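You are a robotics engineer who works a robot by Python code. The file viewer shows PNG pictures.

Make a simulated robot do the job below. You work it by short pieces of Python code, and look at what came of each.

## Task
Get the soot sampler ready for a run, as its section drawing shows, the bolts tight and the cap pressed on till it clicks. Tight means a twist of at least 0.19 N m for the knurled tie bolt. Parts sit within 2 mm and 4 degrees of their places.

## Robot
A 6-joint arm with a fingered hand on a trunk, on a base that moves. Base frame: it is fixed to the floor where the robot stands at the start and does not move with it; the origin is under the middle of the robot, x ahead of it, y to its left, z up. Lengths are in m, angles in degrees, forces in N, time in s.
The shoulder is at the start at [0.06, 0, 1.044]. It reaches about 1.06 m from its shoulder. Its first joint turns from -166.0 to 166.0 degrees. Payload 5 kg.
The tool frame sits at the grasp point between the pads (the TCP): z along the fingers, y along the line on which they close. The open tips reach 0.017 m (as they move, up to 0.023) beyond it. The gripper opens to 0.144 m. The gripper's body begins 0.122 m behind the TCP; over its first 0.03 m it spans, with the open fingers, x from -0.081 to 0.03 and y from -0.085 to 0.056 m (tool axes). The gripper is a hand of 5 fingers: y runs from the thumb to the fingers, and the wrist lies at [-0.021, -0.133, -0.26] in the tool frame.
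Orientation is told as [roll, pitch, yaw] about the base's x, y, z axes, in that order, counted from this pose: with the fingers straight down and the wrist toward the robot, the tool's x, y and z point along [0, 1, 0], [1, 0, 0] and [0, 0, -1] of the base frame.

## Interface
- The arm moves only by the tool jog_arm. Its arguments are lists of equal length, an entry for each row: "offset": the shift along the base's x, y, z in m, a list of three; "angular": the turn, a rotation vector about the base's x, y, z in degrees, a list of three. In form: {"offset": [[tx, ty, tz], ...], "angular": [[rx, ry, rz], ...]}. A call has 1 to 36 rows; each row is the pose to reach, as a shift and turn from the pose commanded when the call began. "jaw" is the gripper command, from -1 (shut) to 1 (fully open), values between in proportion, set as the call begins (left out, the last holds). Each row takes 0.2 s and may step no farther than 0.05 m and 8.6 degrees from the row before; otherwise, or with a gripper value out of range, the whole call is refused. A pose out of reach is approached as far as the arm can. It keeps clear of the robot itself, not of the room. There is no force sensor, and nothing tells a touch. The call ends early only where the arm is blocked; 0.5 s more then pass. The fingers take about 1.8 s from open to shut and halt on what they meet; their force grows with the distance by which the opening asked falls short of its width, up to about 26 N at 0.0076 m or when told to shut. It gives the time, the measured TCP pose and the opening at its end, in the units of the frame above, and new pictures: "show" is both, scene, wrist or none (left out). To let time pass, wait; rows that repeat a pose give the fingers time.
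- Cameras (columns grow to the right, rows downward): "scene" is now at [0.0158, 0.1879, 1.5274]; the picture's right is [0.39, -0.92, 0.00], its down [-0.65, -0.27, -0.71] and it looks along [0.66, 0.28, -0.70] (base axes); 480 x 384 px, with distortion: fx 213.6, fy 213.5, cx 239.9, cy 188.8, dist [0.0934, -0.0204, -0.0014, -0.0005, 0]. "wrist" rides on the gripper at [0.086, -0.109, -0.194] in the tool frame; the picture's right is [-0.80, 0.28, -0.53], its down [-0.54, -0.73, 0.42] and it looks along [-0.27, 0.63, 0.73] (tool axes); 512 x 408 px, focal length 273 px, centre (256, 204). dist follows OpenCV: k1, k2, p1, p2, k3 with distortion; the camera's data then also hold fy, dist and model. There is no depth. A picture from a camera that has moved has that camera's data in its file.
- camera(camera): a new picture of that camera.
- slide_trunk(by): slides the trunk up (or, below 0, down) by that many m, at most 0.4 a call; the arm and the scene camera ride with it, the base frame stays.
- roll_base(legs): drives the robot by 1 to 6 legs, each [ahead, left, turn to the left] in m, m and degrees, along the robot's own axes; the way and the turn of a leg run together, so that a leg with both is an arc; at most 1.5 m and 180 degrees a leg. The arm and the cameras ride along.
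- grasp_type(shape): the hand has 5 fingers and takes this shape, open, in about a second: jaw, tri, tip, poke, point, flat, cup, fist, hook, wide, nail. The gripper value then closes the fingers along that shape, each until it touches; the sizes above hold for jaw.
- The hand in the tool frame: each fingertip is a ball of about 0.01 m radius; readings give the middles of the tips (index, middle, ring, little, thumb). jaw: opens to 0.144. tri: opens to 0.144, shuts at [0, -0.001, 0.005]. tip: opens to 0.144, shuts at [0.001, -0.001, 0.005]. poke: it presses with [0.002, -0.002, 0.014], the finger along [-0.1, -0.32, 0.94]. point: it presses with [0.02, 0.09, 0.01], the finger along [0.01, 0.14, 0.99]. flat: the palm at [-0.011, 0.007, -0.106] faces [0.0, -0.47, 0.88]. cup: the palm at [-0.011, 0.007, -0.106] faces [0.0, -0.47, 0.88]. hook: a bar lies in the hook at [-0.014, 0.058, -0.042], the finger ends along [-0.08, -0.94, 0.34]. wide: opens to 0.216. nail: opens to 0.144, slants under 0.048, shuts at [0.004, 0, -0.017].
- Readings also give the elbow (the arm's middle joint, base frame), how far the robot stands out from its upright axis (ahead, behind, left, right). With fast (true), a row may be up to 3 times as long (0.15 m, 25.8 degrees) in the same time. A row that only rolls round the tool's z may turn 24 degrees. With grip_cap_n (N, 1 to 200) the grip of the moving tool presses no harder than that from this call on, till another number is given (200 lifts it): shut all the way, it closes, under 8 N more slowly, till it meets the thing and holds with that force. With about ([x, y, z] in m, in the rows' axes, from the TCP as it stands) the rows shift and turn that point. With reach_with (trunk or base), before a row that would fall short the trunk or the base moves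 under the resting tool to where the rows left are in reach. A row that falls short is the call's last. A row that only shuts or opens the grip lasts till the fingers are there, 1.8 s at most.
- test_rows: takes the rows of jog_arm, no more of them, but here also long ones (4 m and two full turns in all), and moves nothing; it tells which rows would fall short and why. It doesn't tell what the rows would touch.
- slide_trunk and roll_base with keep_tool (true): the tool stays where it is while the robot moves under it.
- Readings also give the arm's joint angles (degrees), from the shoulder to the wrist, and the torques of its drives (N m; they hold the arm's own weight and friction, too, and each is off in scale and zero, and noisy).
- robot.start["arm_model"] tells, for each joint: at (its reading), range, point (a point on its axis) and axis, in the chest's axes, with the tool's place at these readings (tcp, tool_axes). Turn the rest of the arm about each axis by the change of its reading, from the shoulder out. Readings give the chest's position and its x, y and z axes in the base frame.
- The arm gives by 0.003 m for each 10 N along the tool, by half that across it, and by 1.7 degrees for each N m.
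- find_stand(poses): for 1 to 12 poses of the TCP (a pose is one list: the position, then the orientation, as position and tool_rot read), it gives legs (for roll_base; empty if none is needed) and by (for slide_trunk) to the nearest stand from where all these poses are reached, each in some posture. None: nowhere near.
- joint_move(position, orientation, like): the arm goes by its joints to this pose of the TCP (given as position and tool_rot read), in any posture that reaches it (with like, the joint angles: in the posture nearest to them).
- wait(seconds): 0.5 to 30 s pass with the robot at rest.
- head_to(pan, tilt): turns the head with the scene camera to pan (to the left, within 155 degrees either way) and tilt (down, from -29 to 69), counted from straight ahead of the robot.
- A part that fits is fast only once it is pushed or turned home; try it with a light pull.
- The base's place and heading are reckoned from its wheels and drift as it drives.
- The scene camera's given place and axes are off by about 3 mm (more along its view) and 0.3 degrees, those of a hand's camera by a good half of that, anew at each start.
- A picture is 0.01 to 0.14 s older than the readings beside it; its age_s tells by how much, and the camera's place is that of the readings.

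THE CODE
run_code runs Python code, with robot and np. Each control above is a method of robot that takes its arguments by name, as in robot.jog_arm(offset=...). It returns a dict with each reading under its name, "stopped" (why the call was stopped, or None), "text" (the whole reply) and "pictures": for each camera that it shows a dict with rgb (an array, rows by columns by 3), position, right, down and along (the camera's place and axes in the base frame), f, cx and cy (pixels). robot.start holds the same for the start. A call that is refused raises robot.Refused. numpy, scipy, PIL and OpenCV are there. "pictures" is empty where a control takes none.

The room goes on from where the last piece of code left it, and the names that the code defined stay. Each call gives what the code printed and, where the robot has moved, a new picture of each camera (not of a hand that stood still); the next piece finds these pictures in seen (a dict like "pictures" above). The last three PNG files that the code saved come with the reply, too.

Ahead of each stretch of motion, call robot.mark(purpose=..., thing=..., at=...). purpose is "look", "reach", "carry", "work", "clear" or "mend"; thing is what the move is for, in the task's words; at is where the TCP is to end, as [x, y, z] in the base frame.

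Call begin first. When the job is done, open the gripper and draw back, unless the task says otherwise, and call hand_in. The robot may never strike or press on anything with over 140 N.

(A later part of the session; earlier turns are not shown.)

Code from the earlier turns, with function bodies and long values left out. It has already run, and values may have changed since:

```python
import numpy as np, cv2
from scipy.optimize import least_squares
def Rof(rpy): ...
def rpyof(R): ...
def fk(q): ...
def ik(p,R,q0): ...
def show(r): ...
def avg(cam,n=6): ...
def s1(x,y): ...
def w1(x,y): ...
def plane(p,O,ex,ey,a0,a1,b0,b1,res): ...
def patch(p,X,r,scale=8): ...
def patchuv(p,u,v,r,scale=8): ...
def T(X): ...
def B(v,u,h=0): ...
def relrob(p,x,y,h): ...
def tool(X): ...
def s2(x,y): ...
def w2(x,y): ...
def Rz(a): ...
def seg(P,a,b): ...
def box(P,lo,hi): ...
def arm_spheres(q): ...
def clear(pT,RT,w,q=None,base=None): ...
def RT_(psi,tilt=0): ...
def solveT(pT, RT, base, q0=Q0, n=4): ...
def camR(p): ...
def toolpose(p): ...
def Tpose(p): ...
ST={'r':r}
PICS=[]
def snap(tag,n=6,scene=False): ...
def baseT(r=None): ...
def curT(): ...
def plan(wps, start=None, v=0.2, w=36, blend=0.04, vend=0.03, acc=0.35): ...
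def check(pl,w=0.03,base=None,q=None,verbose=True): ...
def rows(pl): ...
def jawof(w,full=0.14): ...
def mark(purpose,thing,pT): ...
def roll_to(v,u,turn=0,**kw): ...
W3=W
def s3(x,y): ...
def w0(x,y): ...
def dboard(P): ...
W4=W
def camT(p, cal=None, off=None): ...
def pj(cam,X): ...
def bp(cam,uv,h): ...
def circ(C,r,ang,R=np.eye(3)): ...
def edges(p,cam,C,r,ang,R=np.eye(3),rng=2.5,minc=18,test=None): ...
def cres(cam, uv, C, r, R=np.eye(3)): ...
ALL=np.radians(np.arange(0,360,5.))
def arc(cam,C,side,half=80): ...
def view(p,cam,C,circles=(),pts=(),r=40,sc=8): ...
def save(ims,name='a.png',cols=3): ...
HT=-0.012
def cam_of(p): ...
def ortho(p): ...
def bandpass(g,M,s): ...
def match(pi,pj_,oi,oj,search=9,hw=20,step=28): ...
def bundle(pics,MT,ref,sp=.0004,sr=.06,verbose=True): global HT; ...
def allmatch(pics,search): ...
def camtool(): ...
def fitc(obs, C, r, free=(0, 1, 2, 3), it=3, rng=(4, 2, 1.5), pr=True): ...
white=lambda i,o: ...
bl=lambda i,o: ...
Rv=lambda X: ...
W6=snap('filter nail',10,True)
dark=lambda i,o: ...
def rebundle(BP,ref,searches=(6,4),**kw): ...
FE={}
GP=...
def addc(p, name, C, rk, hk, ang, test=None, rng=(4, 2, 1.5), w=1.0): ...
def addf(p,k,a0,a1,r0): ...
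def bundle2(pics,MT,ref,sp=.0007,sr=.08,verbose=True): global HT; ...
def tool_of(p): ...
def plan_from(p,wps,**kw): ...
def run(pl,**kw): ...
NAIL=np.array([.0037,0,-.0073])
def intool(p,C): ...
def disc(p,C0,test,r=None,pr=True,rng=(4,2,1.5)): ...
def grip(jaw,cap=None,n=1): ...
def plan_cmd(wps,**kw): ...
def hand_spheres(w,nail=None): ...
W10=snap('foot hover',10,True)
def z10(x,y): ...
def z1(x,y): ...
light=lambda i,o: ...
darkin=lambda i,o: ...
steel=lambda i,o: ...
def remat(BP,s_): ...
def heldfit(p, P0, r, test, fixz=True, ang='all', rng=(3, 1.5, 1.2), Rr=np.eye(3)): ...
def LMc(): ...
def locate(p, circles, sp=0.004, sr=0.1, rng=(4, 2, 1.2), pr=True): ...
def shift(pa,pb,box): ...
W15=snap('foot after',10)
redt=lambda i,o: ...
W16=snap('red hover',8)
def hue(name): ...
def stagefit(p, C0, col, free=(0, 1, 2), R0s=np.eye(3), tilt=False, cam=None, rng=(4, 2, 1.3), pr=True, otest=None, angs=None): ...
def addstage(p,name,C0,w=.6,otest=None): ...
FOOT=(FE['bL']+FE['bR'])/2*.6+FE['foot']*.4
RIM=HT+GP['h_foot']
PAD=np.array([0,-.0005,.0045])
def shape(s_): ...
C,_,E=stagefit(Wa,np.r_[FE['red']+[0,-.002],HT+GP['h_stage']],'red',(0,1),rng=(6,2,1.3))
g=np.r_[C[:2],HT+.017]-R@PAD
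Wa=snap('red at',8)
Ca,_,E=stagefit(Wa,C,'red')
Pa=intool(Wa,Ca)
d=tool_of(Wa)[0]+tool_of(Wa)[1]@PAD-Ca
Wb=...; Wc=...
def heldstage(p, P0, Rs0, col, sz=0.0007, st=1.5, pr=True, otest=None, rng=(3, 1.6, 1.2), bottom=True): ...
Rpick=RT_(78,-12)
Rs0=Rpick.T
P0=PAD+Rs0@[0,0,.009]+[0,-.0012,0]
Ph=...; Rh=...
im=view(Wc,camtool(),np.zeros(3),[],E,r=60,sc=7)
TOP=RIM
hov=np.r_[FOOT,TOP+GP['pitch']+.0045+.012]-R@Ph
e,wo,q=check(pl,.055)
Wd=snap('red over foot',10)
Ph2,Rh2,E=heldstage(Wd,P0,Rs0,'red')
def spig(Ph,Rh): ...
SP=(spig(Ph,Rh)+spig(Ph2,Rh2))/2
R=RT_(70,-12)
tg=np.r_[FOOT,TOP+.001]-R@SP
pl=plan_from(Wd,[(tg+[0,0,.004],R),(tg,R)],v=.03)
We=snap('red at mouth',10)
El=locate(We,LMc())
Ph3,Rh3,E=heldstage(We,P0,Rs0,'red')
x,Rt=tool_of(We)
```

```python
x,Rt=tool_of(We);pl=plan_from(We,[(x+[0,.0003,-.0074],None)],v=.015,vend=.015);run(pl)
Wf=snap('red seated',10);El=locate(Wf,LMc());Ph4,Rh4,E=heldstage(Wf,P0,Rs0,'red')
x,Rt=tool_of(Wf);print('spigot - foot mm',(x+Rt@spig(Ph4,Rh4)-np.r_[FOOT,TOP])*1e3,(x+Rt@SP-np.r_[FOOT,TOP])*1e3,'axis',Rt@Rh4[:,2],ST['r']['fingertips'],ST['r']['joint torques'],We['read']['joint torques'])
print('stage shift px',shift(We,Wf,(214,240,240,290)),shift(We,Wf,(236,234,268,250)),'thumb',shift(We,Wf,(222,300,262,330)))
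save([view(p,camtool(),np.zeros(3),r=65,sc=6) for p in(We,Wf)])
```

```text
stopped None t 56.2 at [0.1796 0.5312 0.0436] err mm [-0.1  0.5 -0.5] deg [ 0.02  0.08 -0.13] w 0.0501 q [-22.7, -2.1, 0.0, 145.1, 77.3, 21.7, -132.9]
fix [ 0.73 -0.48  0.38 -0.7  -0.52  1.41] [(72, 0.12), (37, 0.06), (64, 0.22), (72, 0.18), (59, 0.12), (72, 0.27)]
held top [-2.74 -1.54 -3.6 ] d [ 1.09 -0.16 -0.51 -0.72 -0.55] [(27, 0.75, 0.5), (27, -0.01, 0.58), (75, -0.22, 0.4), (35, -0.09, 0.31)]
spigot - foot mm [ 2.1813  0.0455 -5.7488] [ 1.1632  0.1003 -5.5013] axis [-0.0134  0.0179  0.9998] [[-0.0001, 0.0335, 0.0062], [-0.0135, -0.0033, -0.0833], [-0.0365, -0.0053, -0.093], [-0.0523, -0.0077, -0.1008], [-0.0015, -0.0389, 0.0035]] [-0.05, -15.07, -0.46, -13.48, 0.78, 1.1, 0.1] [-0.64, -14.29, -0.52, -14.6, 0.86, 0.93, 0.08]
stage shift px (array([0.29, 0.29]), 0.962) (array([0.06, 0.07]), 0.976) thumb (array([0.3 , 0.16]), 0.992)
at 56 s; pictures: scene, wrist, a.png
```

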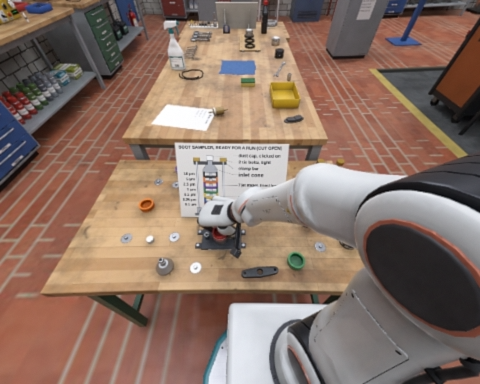

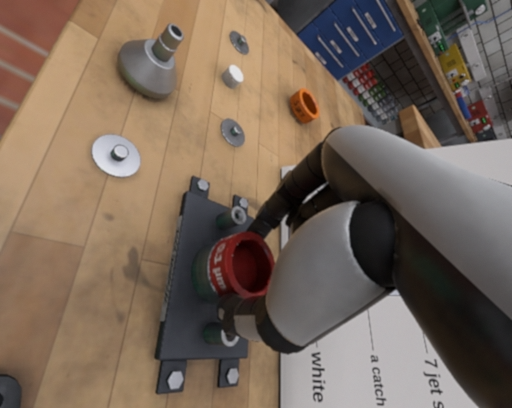

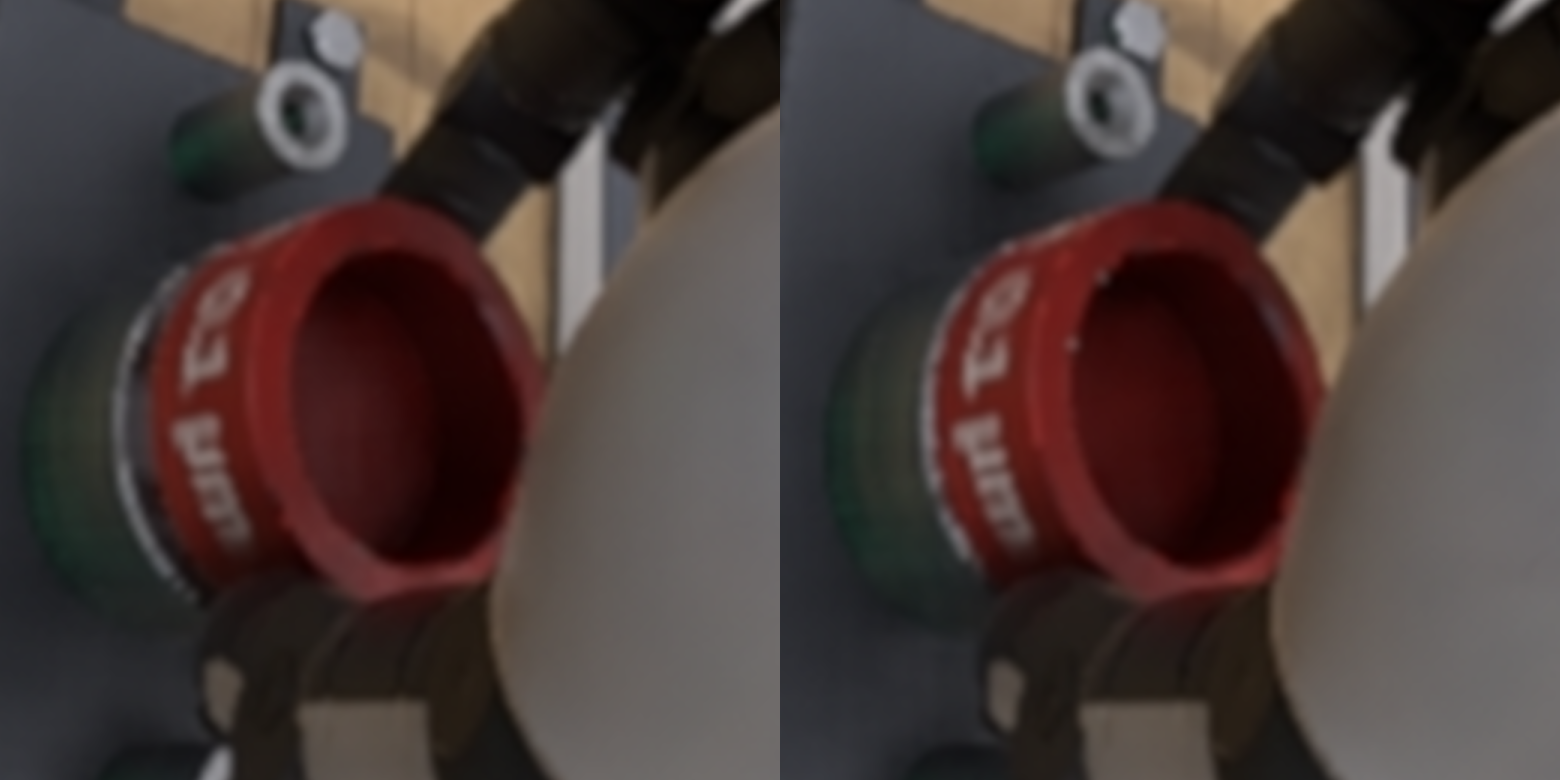

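```python
x,Rt=tool_of(Wf);mark('clear','red 0.1 um jet stage',x+[0,-.04,.075])
grip(jawof(.072))
Wg=snap('red released',8);Wg['fix']=Wf['fix']
pl=plan_from(Wf,[(x+[0,0,.035],None),(x+[0,-.05,.07],RT_(66,-4))],v=.12);check(pl,.075);run(pl)
Wh=snap('red after',10);El=locate(Wh,LMc())
C,Rr,E=stagefit(Wh,np.r_[FOOT,TOP+GP['pitch']],'red',tilt=True);print('rel',(C-np.r_[FOOT,TOP])*1e3)
C,Rr,E=stagefit(Wh,np.r_[FOOT,TOP+GP['pitch']],'red');print('rel',(C-np.r_[FOOT,TOP])*1e3)
print('stage shift px on release',shift(Wf,Wg,(214,240,240,290)))
save([view(Wg,camtool(),np.zeros(3),r=65,sc=6),view(Wh,cam_of(Wh),C-[0,0,.015],[(np.r_[FOOT,TOP],GP['ro'])],E,r=43,sc=9)[:780,:780].copy() if 0 else cv2.resize(view(Wh,cam_of(Wh),C-[0,0,.015],[(np.r_[FOOT,TOP],GP['ro'])],E,r=43,sc=9),(780,780))])
```

```text
grip None 57.9 0.073 [-0.0007, 0.0467, 0.006] [-0.0117, -0.0042, -0.067] [0.0, -0.0487, 0.0041]
rows 6 ikerr 0.00 maxdq 11 q_end [ -10.  -11.    0.  140.   41.   42. -107.] elbow max 145 q6 min 22 q7 -126..-107 {}
stopped None t 59.5 at [0.179  0.4813 0.1136] err mm [-1.4  0.4 -0.5] deg [0.27 0.16 0.45] w 0.0732 q [-10.1, -10.5, 0.0, 140.4, 41.3, 42.6, -108.1]
fix [-0.13 -0.38  0.07  0.03 -1.06  0.77] [(72, 0.13), (72, 0.05), (69, 0.17), (34, 0.32), (72, 0.09), (72, 0.14)]
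red C [179.71 528.04  48.27] tilt [0.84 1.08] [(71, 0.1, 0.24), (41, -0.35, 0.23), (111, -0.09, 0.35)]
rel [-0.0868 -0.1736 20.7126]
red C [180.24 528.62  47.07] tilt [0. 0.] [(69, 0.17, 0.29), (41, -0.33, 0.23), (111, -0.07, 0.34)]
rel [ 0.44    0.4021 19.5181]
stage shift px on release (array([-0.28, -0.41]), 0.961)
at 59 s; pictures: scene, wrist, a.png
```

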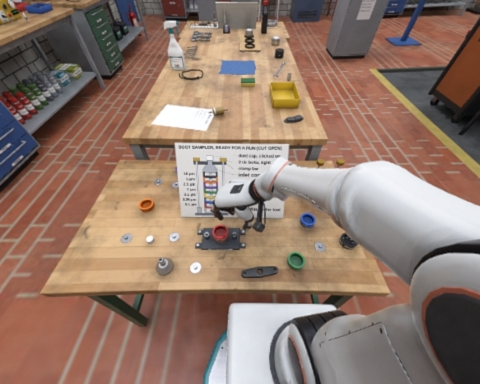

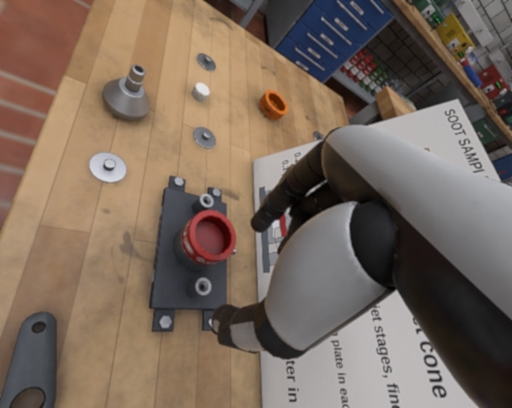

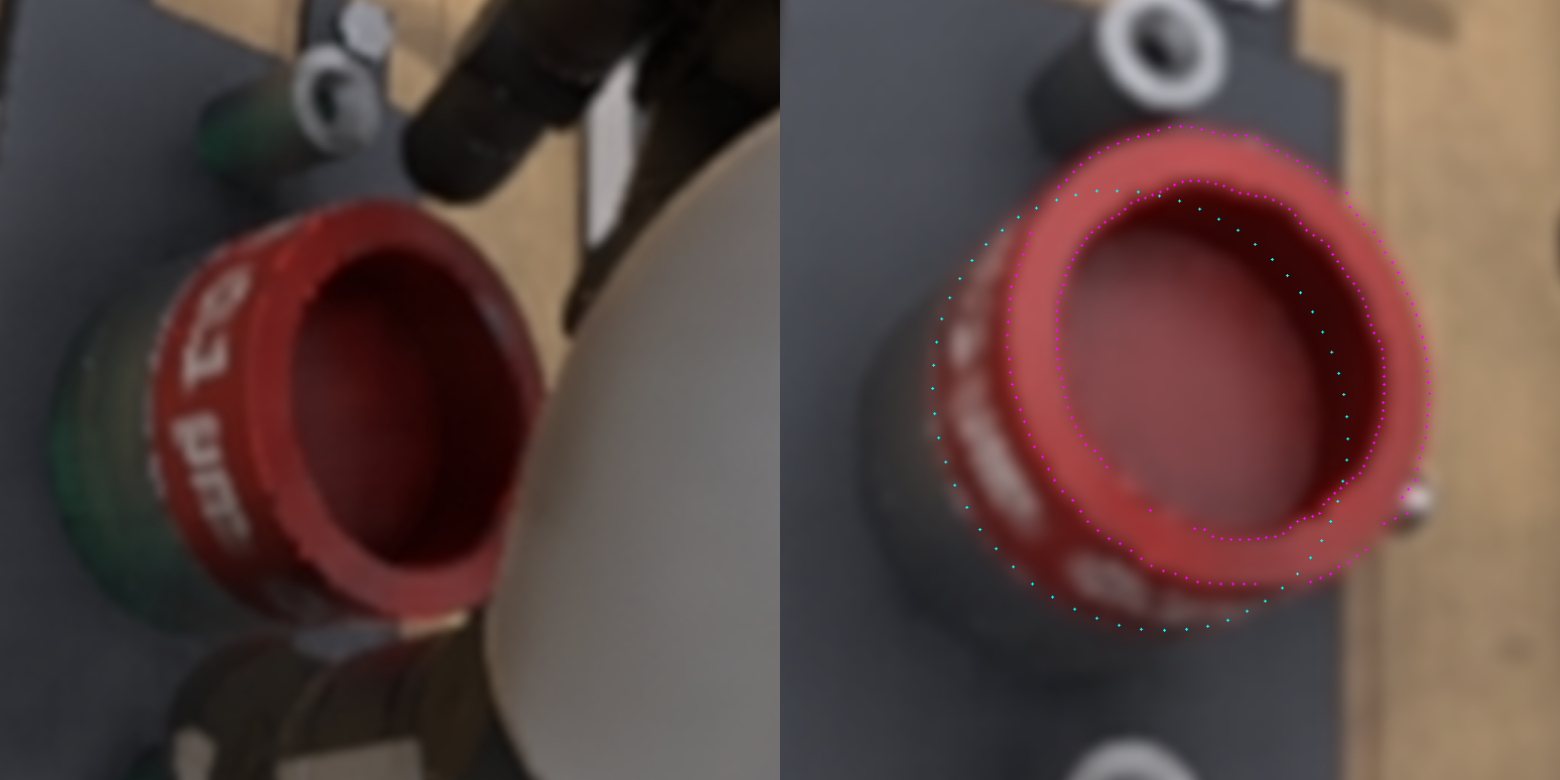

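```python
GP['h_foot']=.0362;GP['pitch']=.0215;RIM=HT+GP['h_foot'];print(RIM)
def prior_pose(p):
    # blend the noisy reading with the commanded pose
    p.pop('fix',None);x,R=tool_of(p);p['fix']=np.r_[(ST['cmd'][0]-x)*.55,0,0,0]
def discfit(p,C0,r,test,sz=.001,rng=(5,2,1.3),ang=None):
    cam=cam_of(p);C=np.array(C0,float)
    for k in range(3):
        e=edges(p,cam,C,r,ALL if ang is None else ang,rng=rng[k],test=test,minc=14);sg=[1,.35,.25][k];rob=lambda e:np.sign(e)*np.sqrt(2*np.log1p(e*e/2))
        R_=least_squares(lambda y:np.r_[rob(cres(cam,e,y*1e-3,r)/sg)*.35,(y[2]-C0[2]*1e3)/(sz*1e3)],C*1e3);C=R_.x*1e-3
    l=cres(cam,e,C,r);print('disc',(C*1e3).round(2),'dz %.2f'%((C[2]-C0[2])*1e3),len(e),'med %.2f mad %.2f'%(np.median(l),np.median(np.abs(l))));return C,e
def safe_run(pl,w,lim=.012,**kw):
    e,wo,q=check(pl,w);assert e<.05 and min(wo.values())>lim,'plan rejected';return run(pl,**kw)
steel=lambda i,o:(o[0]-o[2])-(i[0]-i[2])>15 and (o[0]-o[2])>15
def plate_hover(p,xy,R,via=(),h=.03,**kw):
    g=np.r_[xy,HT+.0078]-R@NAIL;mark('reach','catch plate',g)
    pl=plan_from(p,list(via)+[(g+[0,0,h+.03],R),(g+[0,0,h],R)],v=.22,blend=.05);safe_run(pl,.05,jaw=jawof(.022),**kw)
    W=snap('plate hover',8);prior_pose(W);C,e=discfit(W,np.r_[xy,HT+GP['h_pl']],GP['r_pl'],steel)
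    save([view(W,cam_of(W),C,[(C+[0,0,.009],.006)],[e],r=40,sc=8)]);return W,C
shape('nail')
Rp=RT_(52);W,C=plate_hover(Wh,FE['pE'],Rp)
```

```text
0.026754194936796163
shape nail None 60.4 [[0.0004, 0.0812, 0.0035], [-0.0117, -0.0042, -0.067], [-0.035, -0.0093, -0.0786], [-0.0515, -0.0117, -0.0867], [-0.0002, -0.082, 0.0027]]
rows 12 ikerr 0.00 maxdq 8 q_end [  44.   11.    0.  134.   33.   61. -150.] elbow max 144 q6 min 44 q7 -150..-110 {}
stopped None t 63.6 at [0.1548 0.1576 0.0215] err mm [0.8 0.4 0.5] deg [ 0.07 -0.16 -0.08] w 0.0235 q [44.3, 10.7, 0.0, 133.9, 33.1, 60.9, -149.9]
disc [151.23 159.51  -6.92] dz -0.01 53 med 0.00 mad 0.10
at 64 s; pictures: scene, wrist, a.png
```

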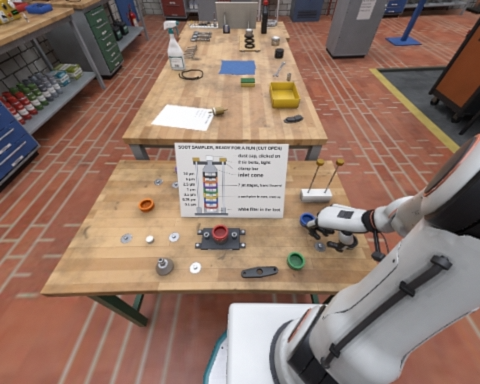

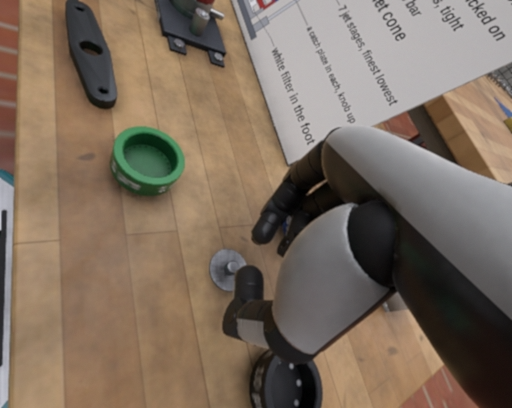

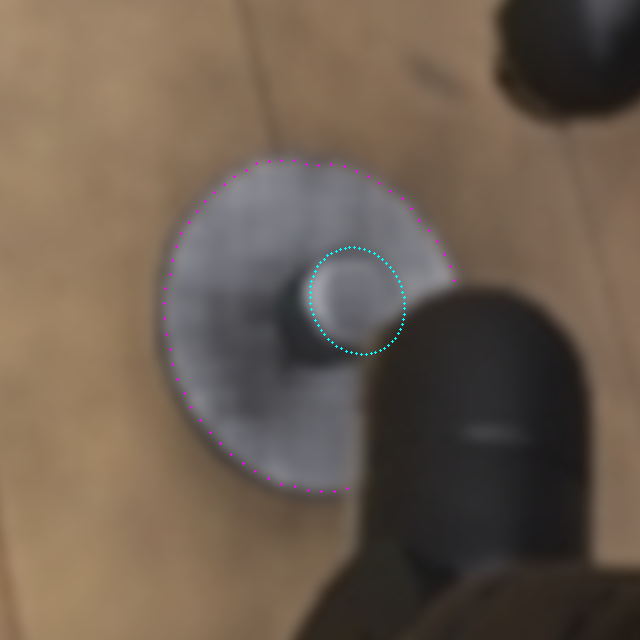

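```python
KN=np.array([.0037,-.0012,-.0073])
def plate_grab(W,C,R,lift=.03):
    g=C+[0,0,.0053]-R@KN
    pl=plan_from(W,[(g+[0,0,.01],R),(g,R)],v=.06);safe_run(pl,.022,lim=.004)
    Wa=snap('plate at',8);P0=R.T@(C-g);Ca,e=discfit(Wa,tool_of(Wa)[0]+tool_of(Wa)[1]@P0,GP['r_pl'],steel,sz=.0008,rng=(3,1.6,1.2));Pa=intool(Wa,Ca);print('disc in tool',Pa*1e3,'planned',P0*1e3)
    assert np.abs(Pa-P0).max()<.0018,'off'
    grip(-1,4);assert ST['r']['grip_width']>.002,'empty'
    return Wa,Pa
def plate_held(W,P0,R,test=None):
    Rr=R.T;ct=camtool();C=P0.copy()
    for k in range(3):
        d=Rr.T@(ct[0]-C);a0=np.arctan2(d[1],d[0]);e=edges(W,ct,C,GP['r_pl'],a0+np.radians(np.arange(0,360,3.)),Rr,rng=(3.5,1.6,1.2)[k],minc=10,test=test or steel)
        e=e[(e[:,0]<247)&~((e[:,0]>236)&(e[:,1]>270))]
        R_=least_squares(lambda y:cres(ct,e,P0+Rr@[y[0],y[1],0]*1e-3,GP['r_pl'],Rr),(Rr.T@(C-P0))[:2]*1e3,loss='cauchy',f_scale=.3);C=P0+Rr@np.r_[R_.x,0]*1e-3
    print('held plate',(C*1e3).round(2),len(e),'mad %.2f'%np.median(np.abs(R_.fun)));return C,e
Wa,Pa=plate_grab(W,C,Rp)
Wb=snap('plate gripped',8);Pb,e=plate_held(Wb,Pa+[0,-.001,0],Rp);im=view(Wb,camtool(),Pb,[(Pb,GP['r_pl'])],[e],r=40,sc=8)
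mark('carry','catch plate',np.r_[FOOT,RIM+.015])
pl=plan_cmd([(ST['cmd'][0]+[0,0,.035],None)],v=.05);run(pl)
Wc=snap('plate lifted',8);Pc,e=plate_held(Wc,Pb,Rp)
save([view(Wa,camtool(),Pb,r=40,sc=8),im,view(Wc,camtool(),Pb,[(Pc,GP['r_pl'])],[e],r=40,sc=8)])
```

```text
rows 3 ikerr 0.00 maxdq 2 q_end [  44.   15.    0.  134.   37.   57. -153.] elbow max 134 q6 min 57 q7 -153..-151 {}
stopped None t 64.6 at [ 0.1541  0.1575 -0.0082] err mm [-0.8 -0.7  0.8] deg [-0.05  0.44 -0.02] w 0.0235 q [44.0, 15.2, 0.0, 133.9, 36.6, 57.4, -152.4]
disc [150.61 158.59  -5.83] dz 0.30 42 med 0.08 mad 0.11
disc in tool [ 3.4314 -1.2765 -2.3001] planned [ 3.7 -1.2 -2. ]
grip None 66.3 0.0034 [0.0042, 0.0112, -0.0158] [-0.0122, -0.0053, -0.075] [0.0037, -0.0163, -0.0179]
held plate [ 3.82 -2.39 -2.3 ] 47 mad 0.21
stopped None t 67.6 at [0.1557 0.1576 0.0265] err mm [ 0.9 -0.6  0.4] deg [-0.08  0.23 -0.  ] w 0.0032 q [43.9, 10.0, 0.0, 133.6, 32.1, 61.4, -148.3]
held plate [ 4.4  -3.13 -2.3 ] 51 mad 0.25
at 68 s; pictures: scene, wrist, a.png
```

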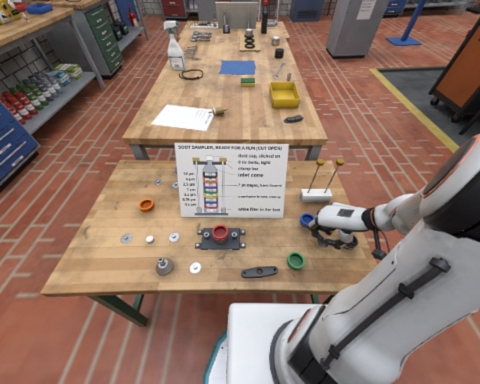

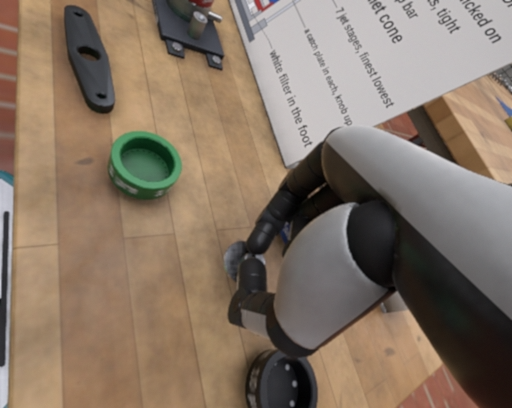

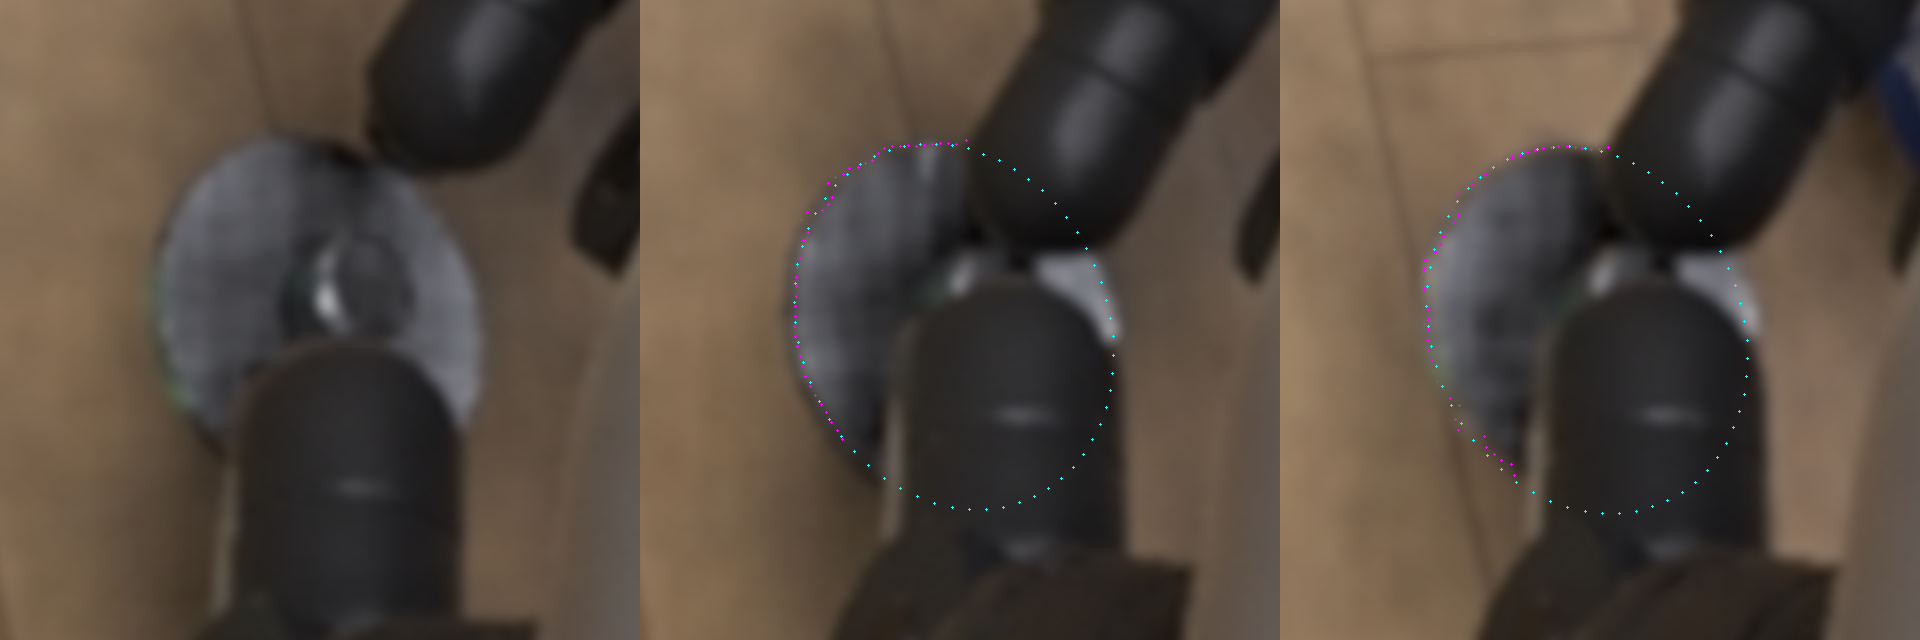

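```python
STACK=[('red',np.r_[FOOT,RIM+GP['pitch']])]
def topfit(W,col,C0,sz=.0005,otest=None):
    # the top stage's centre, from the arcs the hand leaves free (height known)
    cam=cam_of(W);C=C0.copy();H=otest or hue(col);f_=HUE[col]
    for k in range(3):
        a0=np.arctan2(*(cam[0]-C)[[1,0]]);A=lambda a,b:a0+np.radians(np.arange(a,b,3.));rg=(2.5,1.5,1.2)[k]
        E=[(edges(W,cam,C,GP['ro'],A(-65,66),rng=rg,minc=8,test=lambda i,o:i.sum()>o.sum()+10 and f_(i) and f_(o)),GP['ro']-.0002,.7),
           (edges(W,cam,C,GP['ro'],A(80,281),rng=rg,minc=10,test=lambda i,o:H(i,o) and f_(i) and o.max()>50),GP['ro']+.0001,1),
           (edges(W,cam,C,GP['ri'],A(0,360),rng=min(rg,2),minc=8,test=lambda i,o:o.sum()>i.sum()+10 and f_(i) and f_(o)),GP['ri'],.5)]
        sg=[.8,.35,.3][k];rob=lambda e:np.sign(e)*np.sqrt(2*np.log1p(e*e/2))
        g=lambda y:np.concatenate([rob(cres(cam,e,y*1e-3,r_)/sg)*w*.45 for e,r_,w in E if len(e)]+[[(y[2]-C0[2]*1e3)/(sz*1e3)],(y[:2]-C0[:2]*1e3)/2])
        C=least_squares(g,C*1e3).x*1e-3
    print('top',col,'rel mm',((C-C0)*1e3).round(2),[(len(e),round(float(np.median(cres(cam,e,C,r_))),2),round(float(cres(cam,e,C,r_).std()),2)) for e,r_,w in E if len(e)]);return C,[e[0] for e in E]
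HUE={'red':lambda c:c[0]>1.6*c[1] and c[2]>.8*c[1],'blue':lambda c:c[2]>1.5*c[0],'green':lambda c:c[1]>1.3*c[0],'purple':lambda c:c[2]>1.3*c[1],'yellow':lambda c:c[1]>1.8*c[2],'orange':lambda c:c[0]>2.6*c[2],'black':lambda c:True}
def plate_over(Hp,R,via=(),start=None,lim=.012,h=.026):
    col,Ct=STACK[-1];hov=Ct+[0,0,h]-R@Hp
    pl=plan(list(via)+[(hov+[0,0,.035],R),(hov,R)],start=start or ST['cmd'],v=.22,blend=.05);safe_run(pl,.012,lim)
    W=snap('plate over',10);El=locate(W,LMc());C,E=topfit(W,col,Ct)
    save([view(W,cam_of(W),C,[(C,GP['ro']),(tool_of(W)[0]+tool_of(W)[1]@Hp,GP['r_pl'])],E,r=50,sc=8)]);return W,C
Hp=np.array([Pa[0]+.0001,-.0025,Pa[2]]);Rs=RT_(64)
W,Ct=plate_over(Hp,Rs,via=[((.16,.24,.085),RT_(55)),((.18,.42,.11),Rs)])
```

```text
rows 13 ikerr 0.00 maxdq 8 q_end [ -17.   -1.    0.  138.   52.   35. -107.] elbow max 141 q6 min 35 q7 -148..-101 {}
stopped None t 70.6 at [0.1841 0.5285 0.0704] err mm [-0.  -0.4 -1.5] deg [-0.25  0.1  -0.28] w 0.0033 q [-17.0, -1.2, 0.0, 138.4, 51.9, 34.5, -106.2]
fix [ 0.17  0.27  0.76 -0.86  1.32  0.09] [(72, 0.11), (72, 0.09), (72, 0.13), (72, 0.23), (72, 0.1), (72, 0.2)]
top red rel mm [ 0.07 -0.24 -0.04] [(35, 0.06, 0.39), (14, 0.06, 0.36), (54, -0.16, 0.28)]
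at 71 s; pictures: scene, wrist, a.png
```

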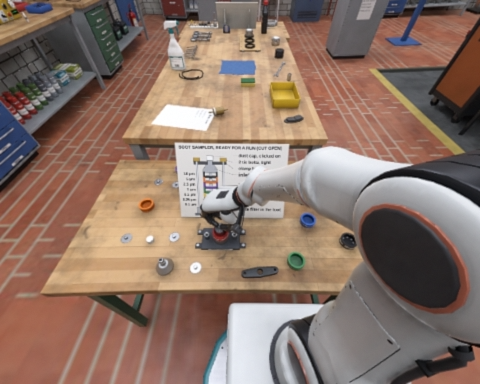

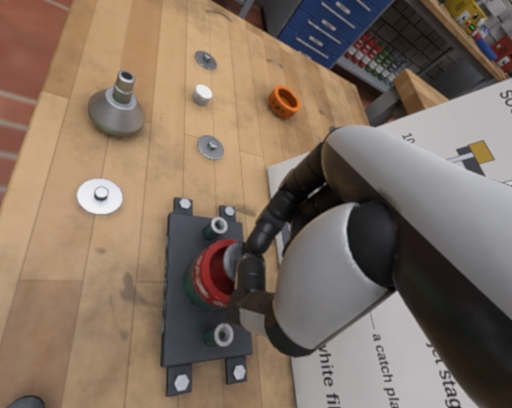

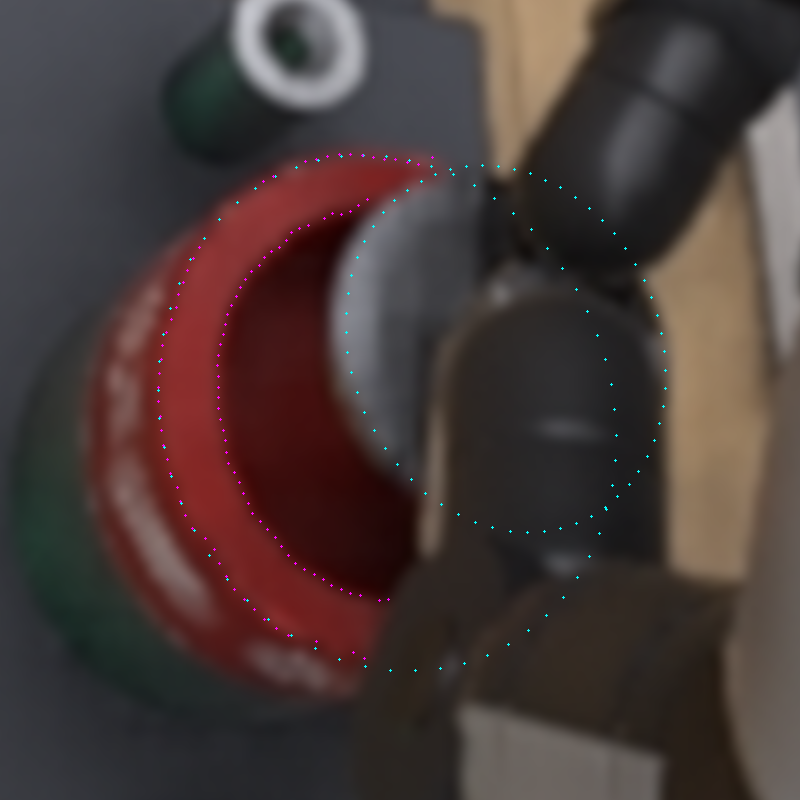

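```python
def plate_down(W,Ct,Hp,R,dy=.0005,zr=-.0070):
    aim=np.array([Hp[0],Hp[1]+dy,zr]);tg=Ct-R@aim
    pl=plan_from(W,[(tg+[0,0,.011],R),(tg,R)],v=.04);safe_run(pl,.012)
    W2=snap('plate down',10);locate(W2,LMc());a=intool(W2,Ct);print('rim in tool',a*1e3,'aim',aim*1e3);return W2,a-aim
def plate_release(W2,away,Raway,name='catch plate'):
    x,R=tool_of(W2);mark('clear',name,x+away)
    grip(jawof(.013))
    pl=plan_from(W2,[(x+[0,0,.03],None),(x+away,Raway)],v=.12);safe_run(pl,.014)
    W3_=snap('plate after',10);locate(W3_,LMc());col,Ct=STACK[-1];Cs,E=topfit(W3_,col,Ct)
    Cd=Cs+[0,0,-.018+.0024];c=cam_of(W3_)
    k=fitc([(W3_,'far',lambda i,o:not HUE[col](i) or col=='black')],Cd,.0197,(0,1),rng=(3,1.5,1));print('plate off mm',(k[0][:2]-Cs[:2])*1e3)
    save([view(W3_,c,Cs,[(Cd,.0197),(Cd+[0,0,.009],.006)],[k[2][0][1]],r=40,sc=10),view(W3_,c,Cs,r=40,sc=10)]);return W3_
W2,err=plate_down(W,Ct,Hp,Rs)
if np.abs(err).max()<.001: W3_=plate_release(W2,[0,-.04,.075],RT_(64))
```

```text
rows 4 ikerr 0.00 maxdq 3 q_end [ -17.    3.    0.  139.   62.   32. -116.] elbow max 139 q6 min 32 q7 -116..-109 {'board': 0.05}
stopped None t 71.8 at [0.1844 0.5283 0.0418] err mm [0.5 0.1 0.6] deg [ 0.03 -0.07  0.19] w 0.0033 q [-16.7, 3.0, 0.0, 139.5, 62.2, 32.5, -117.2]
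fix [-0.15 -0.02  0.03  1.63 -0.46 -0.74] [(72, 0.14), (49, 0.08), (72, 0.13), (72, 0.19), (72, 0.12), (72, 0.21)]
rim in tool [ 3.8215 -2.4223 -6.2584] aim [ 3.5314 -2.     -7.    ]
grip None 73.1 0.0133 [0.0038, 0.0165, -0.0153] [-0.0114, -0.0067, -0.0694] [0.0027, -0.0177, -0.0186]
rows 6 ikerr 0.00 maxdq 6 q_end [ -10.   -8.    0.  138.   40.   45. -103.] elbow max 139 q6 min 33 q7 -113..-103 {'board': 0.055}
stopped None t 74.8 at [0.1833 0.4892 0.1174] err mm [-1.1  0.7  0.4] deg [-0.27  0.06  0.16] w 0.0144 q [-10.3, -8.3, 0.0, 137.6, 39.3, 44.6, -103.0]
fix [ 0.92 -0.75 -0.27  0.    0.16  0.18] [(72, 0.1), (72, 0.07), (72, 0.07), (72, 0.13), (72, 0.1), (72, 0.16)]
top red rel mm [ 0.09  0.19 -0.38] [(42, -0.24, 0.27), (58, -0.11, 0.31), (71, -0.31, 0.27)]
C [0.1824 0.5283 0.0323] h 41.72 r 19.70 n [41] mad 0.07
plate off mm [ 2.5443 -0.1562]
at 75 s; pictures: scene, wrist, a.png
```

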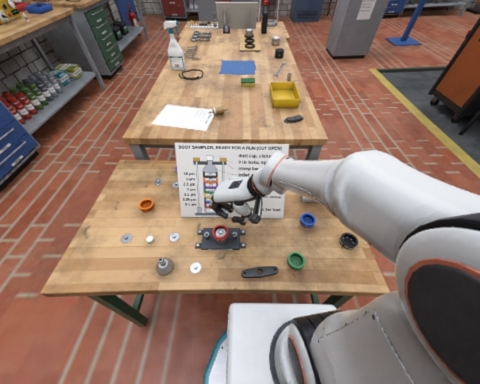

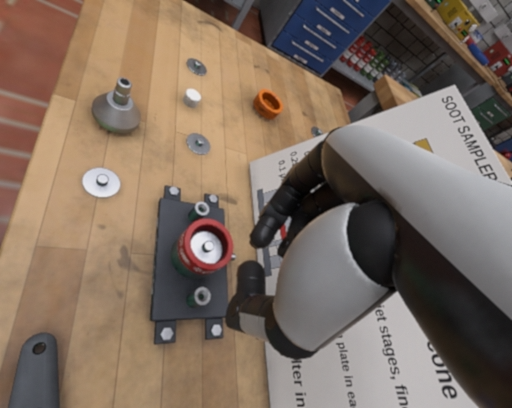

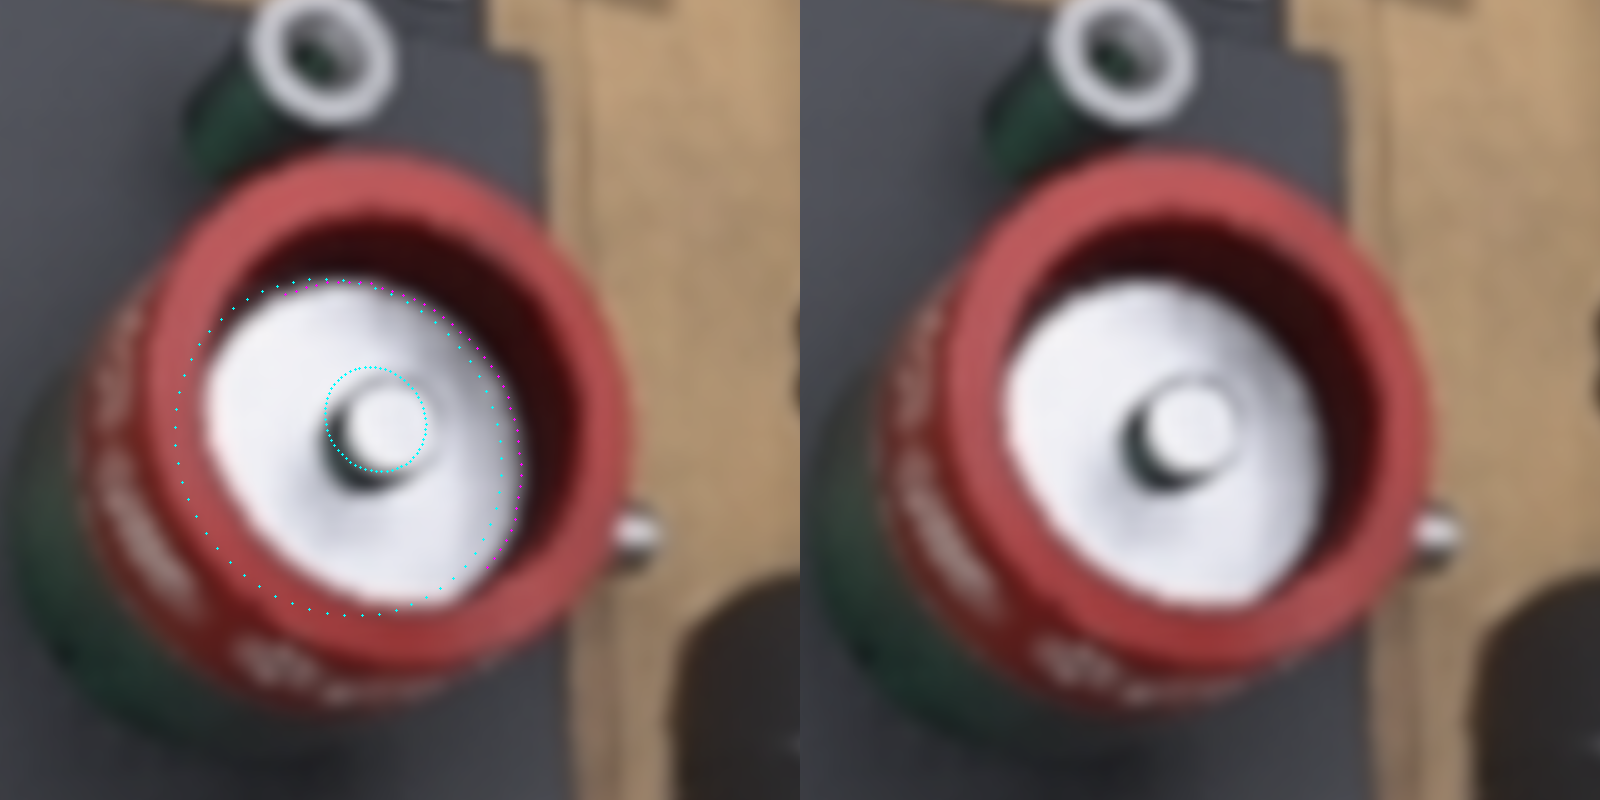

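```python
Wred=W3_
def floorfit(p,Ct,col):
    c=cam_of(p);x=np.array([17.,21.5]);a0=np.arctan2(*(c[0]-Ct)[[1,0]])
    for k in range(3):
        e=edges(p,c,Ct-[0,0,x[0]*1e-3],x[1]*1e-3,a0+np.radians(np.arange(110,251,3.)),rng=(3,2,1.5)[k],minc=5,test=lambda i,o:i.sum()>o.sum()+8)
        R_=least_squares(lambda y:np.r_[cres(c,e,Ct-[0,0,y[0]*1e-3],y[1]*1e-3),(y[1]-21.5)*.05],x,loss='cauchy',f_scale=.3);x=R_.x
    print(col,p.get('tag'),'depth,r',x.round(2),len(e),'mad %.2f'%np.median(np.abs(R_.fun)));return c,Ct,e
ims=[];FL=[]
Wg_=[p for p in PICS if p['tag']=='plate hover'][0]
for p,col,C0 in[(Wh,'red',np.r_[FOOT,RIM+.0215]),(W16,'red',np.r_[FE['red'],HT+.0263]),(W3,'blue',np.r_[FE['blue'],HT+.0263]),(W4,'blue',np.r_[FE['blue'],HT+.0263]),(W6,'blue',np.r_[FE['blue'],HT+.0263]),(Wg_,'green',bp(cam_of(Wg_),(148,155),HT+.0263)[0])]:
    Ct_,_,E=stagefit(p,C0,col,(0,1),pr=False)
    if col=='green': FE['green']=Ct_[:2];print(Ct_)
    FL.append(floorfit(p,Ct_,col));im=view(p,cam_of(p),Ct_,[],[FL[-1][2]],r=42,sc=6);ims.append((255*(im/255.)**.65).astype(np.uint8))
R_=least_squares(lambda y:np.concatenate([cres(c,e,C-[0,0,y[0]*1e-3],y[1]*1e-3) for c,C,e in FL]),[17,21.5],loss='cauchy',f_scale=.3);print(R_.x,np.median(np.abs(R_.fun)))
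save(ims)
```

```text
red red after depth,r [16.67 21.99] 47 mad 0.10
red red hover depth,r [17.76 22.13] 46 mad 0.07
blue overfilter depth,r [12.83 20.87] 47 mad 0.11
blue overfilter depth,r [17.38 22.16] 45 mad 0.15
blue filter nail depth,r [16.89 21.83] 47 mad 0.09
[0.09   0.2618 0.0169]
green plate hover depth,r [16.1  21.59] 47 mad 0.11
[17.1635 22.0856] 0.16778570278462268
at 75 s; pictures: a.png
```

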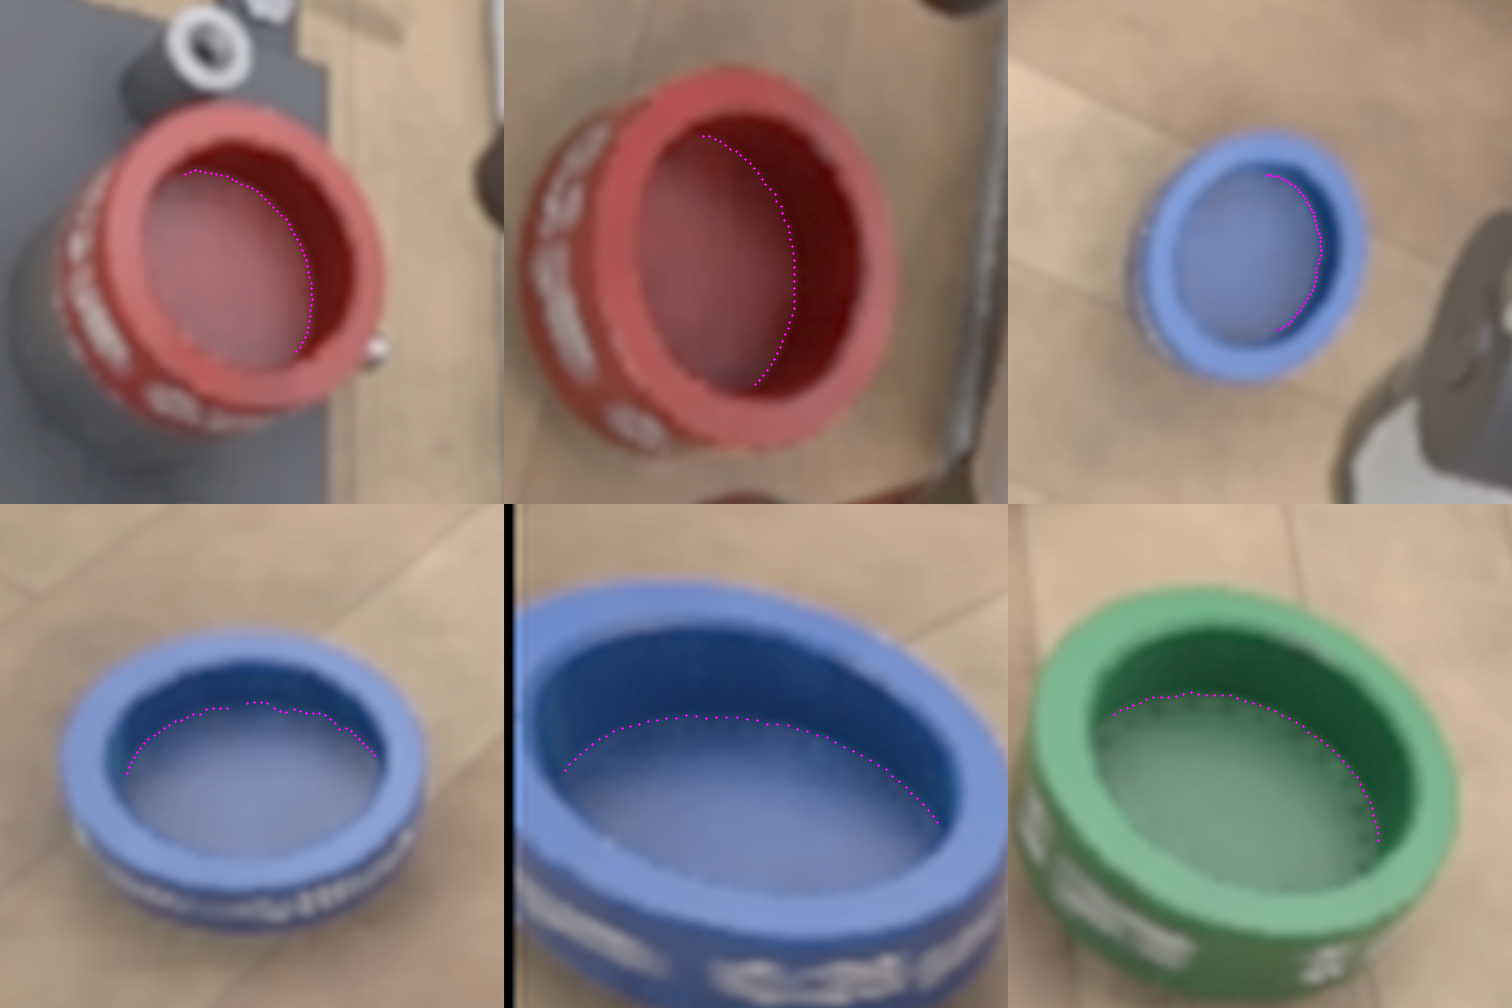

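```python
GP['depth']=.0171
def knobedges(p,Cd,hk=.009,rng=2):
    c=cam_of(p)
    et=edges(p,c,Cd+[0,0,hk],.0055,arc(c,Cd,'near',70),rng=rng,minc=10,test=lambda i,o:i.sum()>o.sum()+30)
    eb=edges(p,c,Cd,.0058,arc(c,Cd,'near',70),rng=rng,minc=10,test=lambda i,o:i.sum()<o.sum()-30);return c,et,eb
for p in(Wred,W15,Wh,W10):
    Cd,rr_,E=fitc([(p,'all',steel)],np.r_[FE['pD'],HT+.0024],.0195,(0,1,3),pr=False);c,et,eb=knobedges(p,Cd)
    R_=least_squares(lambda y:np.r_[cres(c,et,Cd+[0,0,y[0]*1e-3],y[1]*1e-3),cres(c,eb,Cd,y[2]*1e-3)],[9,5.5,6],loss='cauchy',f_scale=.3)
    ef=edges(p,c,Cd,.0195,arc(c,Cd,'far'),test=steel);print('r',rr_,'far med',np.median(cres(c,ef,Cd,.0195)),'hk,rt,rb',R_.x.round(2),len(et),len(eb))
def plate_off(p,Cs,col,hk=.0085,rt=.0055,rb=.0057):
    Cd=Cs+[0,0,-GP['depth']+.0024];c=cam_of(p);x=np.array([0,0,19.7])
    for k in range(3):
        C=Cd+[x[0]*1e-3,x[1]*1e-3,0];_,et,eb=knobedges(p,C,hk,(2.5,2,1.5)[k])
        ef=edges(p,c,C,x[2]*1e-3,arc(c,C,'far',105),rng=(3,2,1.5)[k],minc=10,test=lambda i,o:i.sum()>o.sum()+30)
        def f(y,raw=False):
            C=Cd+[y[0]*1e-3,y[1]*1e-3,0];L=[cres(c,ef,C,y[2]*1e-3),cres(c,et,C+[0,0,hk],rt)*.6 if len(et) else np.zeros(0),cres(c,eb,C,rb)*.6 if len(eb) else np.zeros(0)]
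            return L if raw else np.concatenate(L+[[(y[2]-19.7)*.7]])
        x=least_squares(f,x,loss='cauchy',f_scale=.3).x
    print('plate off mm',x[:2].round(2),'|%.2f|'%np.hypot(*x[:2]),'r %.2f'%x[2],[(len(l),round(float(np.median(l)),2)) for l in f(x,True) if len(l)]);return x[:2]*1e-3,[ef,et,eb],Cd+[x[0]*1e-3,x[1]*1e-3,0]
Cs,E=topfit(Wred,'red',STACK[-1][1],sz=.0001);o,E,Cd=plate_off(Wred,Cs,'red');im=view(Wred,cam_of(Wred),Cs,[(Cd,.0197),(Cs,.0289)],E,r=34,sc=12)
W15.pop('fix');locate(W15,LMc());o,E,Cd=plate_off(W15,np.r_[FOOT,RIM],'foot')
save([im,view(W15,cam_of(W15),Cd,[(Cd,.0197),(np.r_[FOOT,RIM],.0289)],E,r=34,sc=12)])
```

```text
r 0.019039314729387576 far med -0.4049084311292473 hk,rt,rb [6.04 4.62 5.18] 36 36
r 0.019121398491997753 far med -0.3360285715421388 hk,rt,rb [6.48 4.76 5.23] 36 36
r 0.018966811307639345 far med -0.4415425777727867 hk,rt,rb [6.73 4.71 4.98] 36 36
r 0.019147388907888477 far med -0.3776451075464162 hk,rt,rb [6.76 4.79 5.4 ] 36 36
top red rel mm [-0.1   0.06 -0.02] [(41, -0.3, 0.28), (59, -0.13, 0.3), (71, -0.33, 0.28)]
plate off mm [ 2.27 -0.4 ] |2.30| r 19.58 [(53, -0.0), (36, 0.1), (36, -0.13)]
fix [ 0.57  0.31 -0.67 -0.05  0.13 -0.76] [(72, 0.1), (72, 0.08), (72, 0.11), (72, 0.15), (72, 0.1), (72, 0.16)]
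plate off mm [ 1.27 -0.93] |1.58| r 19.49 [(51, -0.01), (36, 0.2), (36, -0.03)]
at 75 s; pictures: a.png
```

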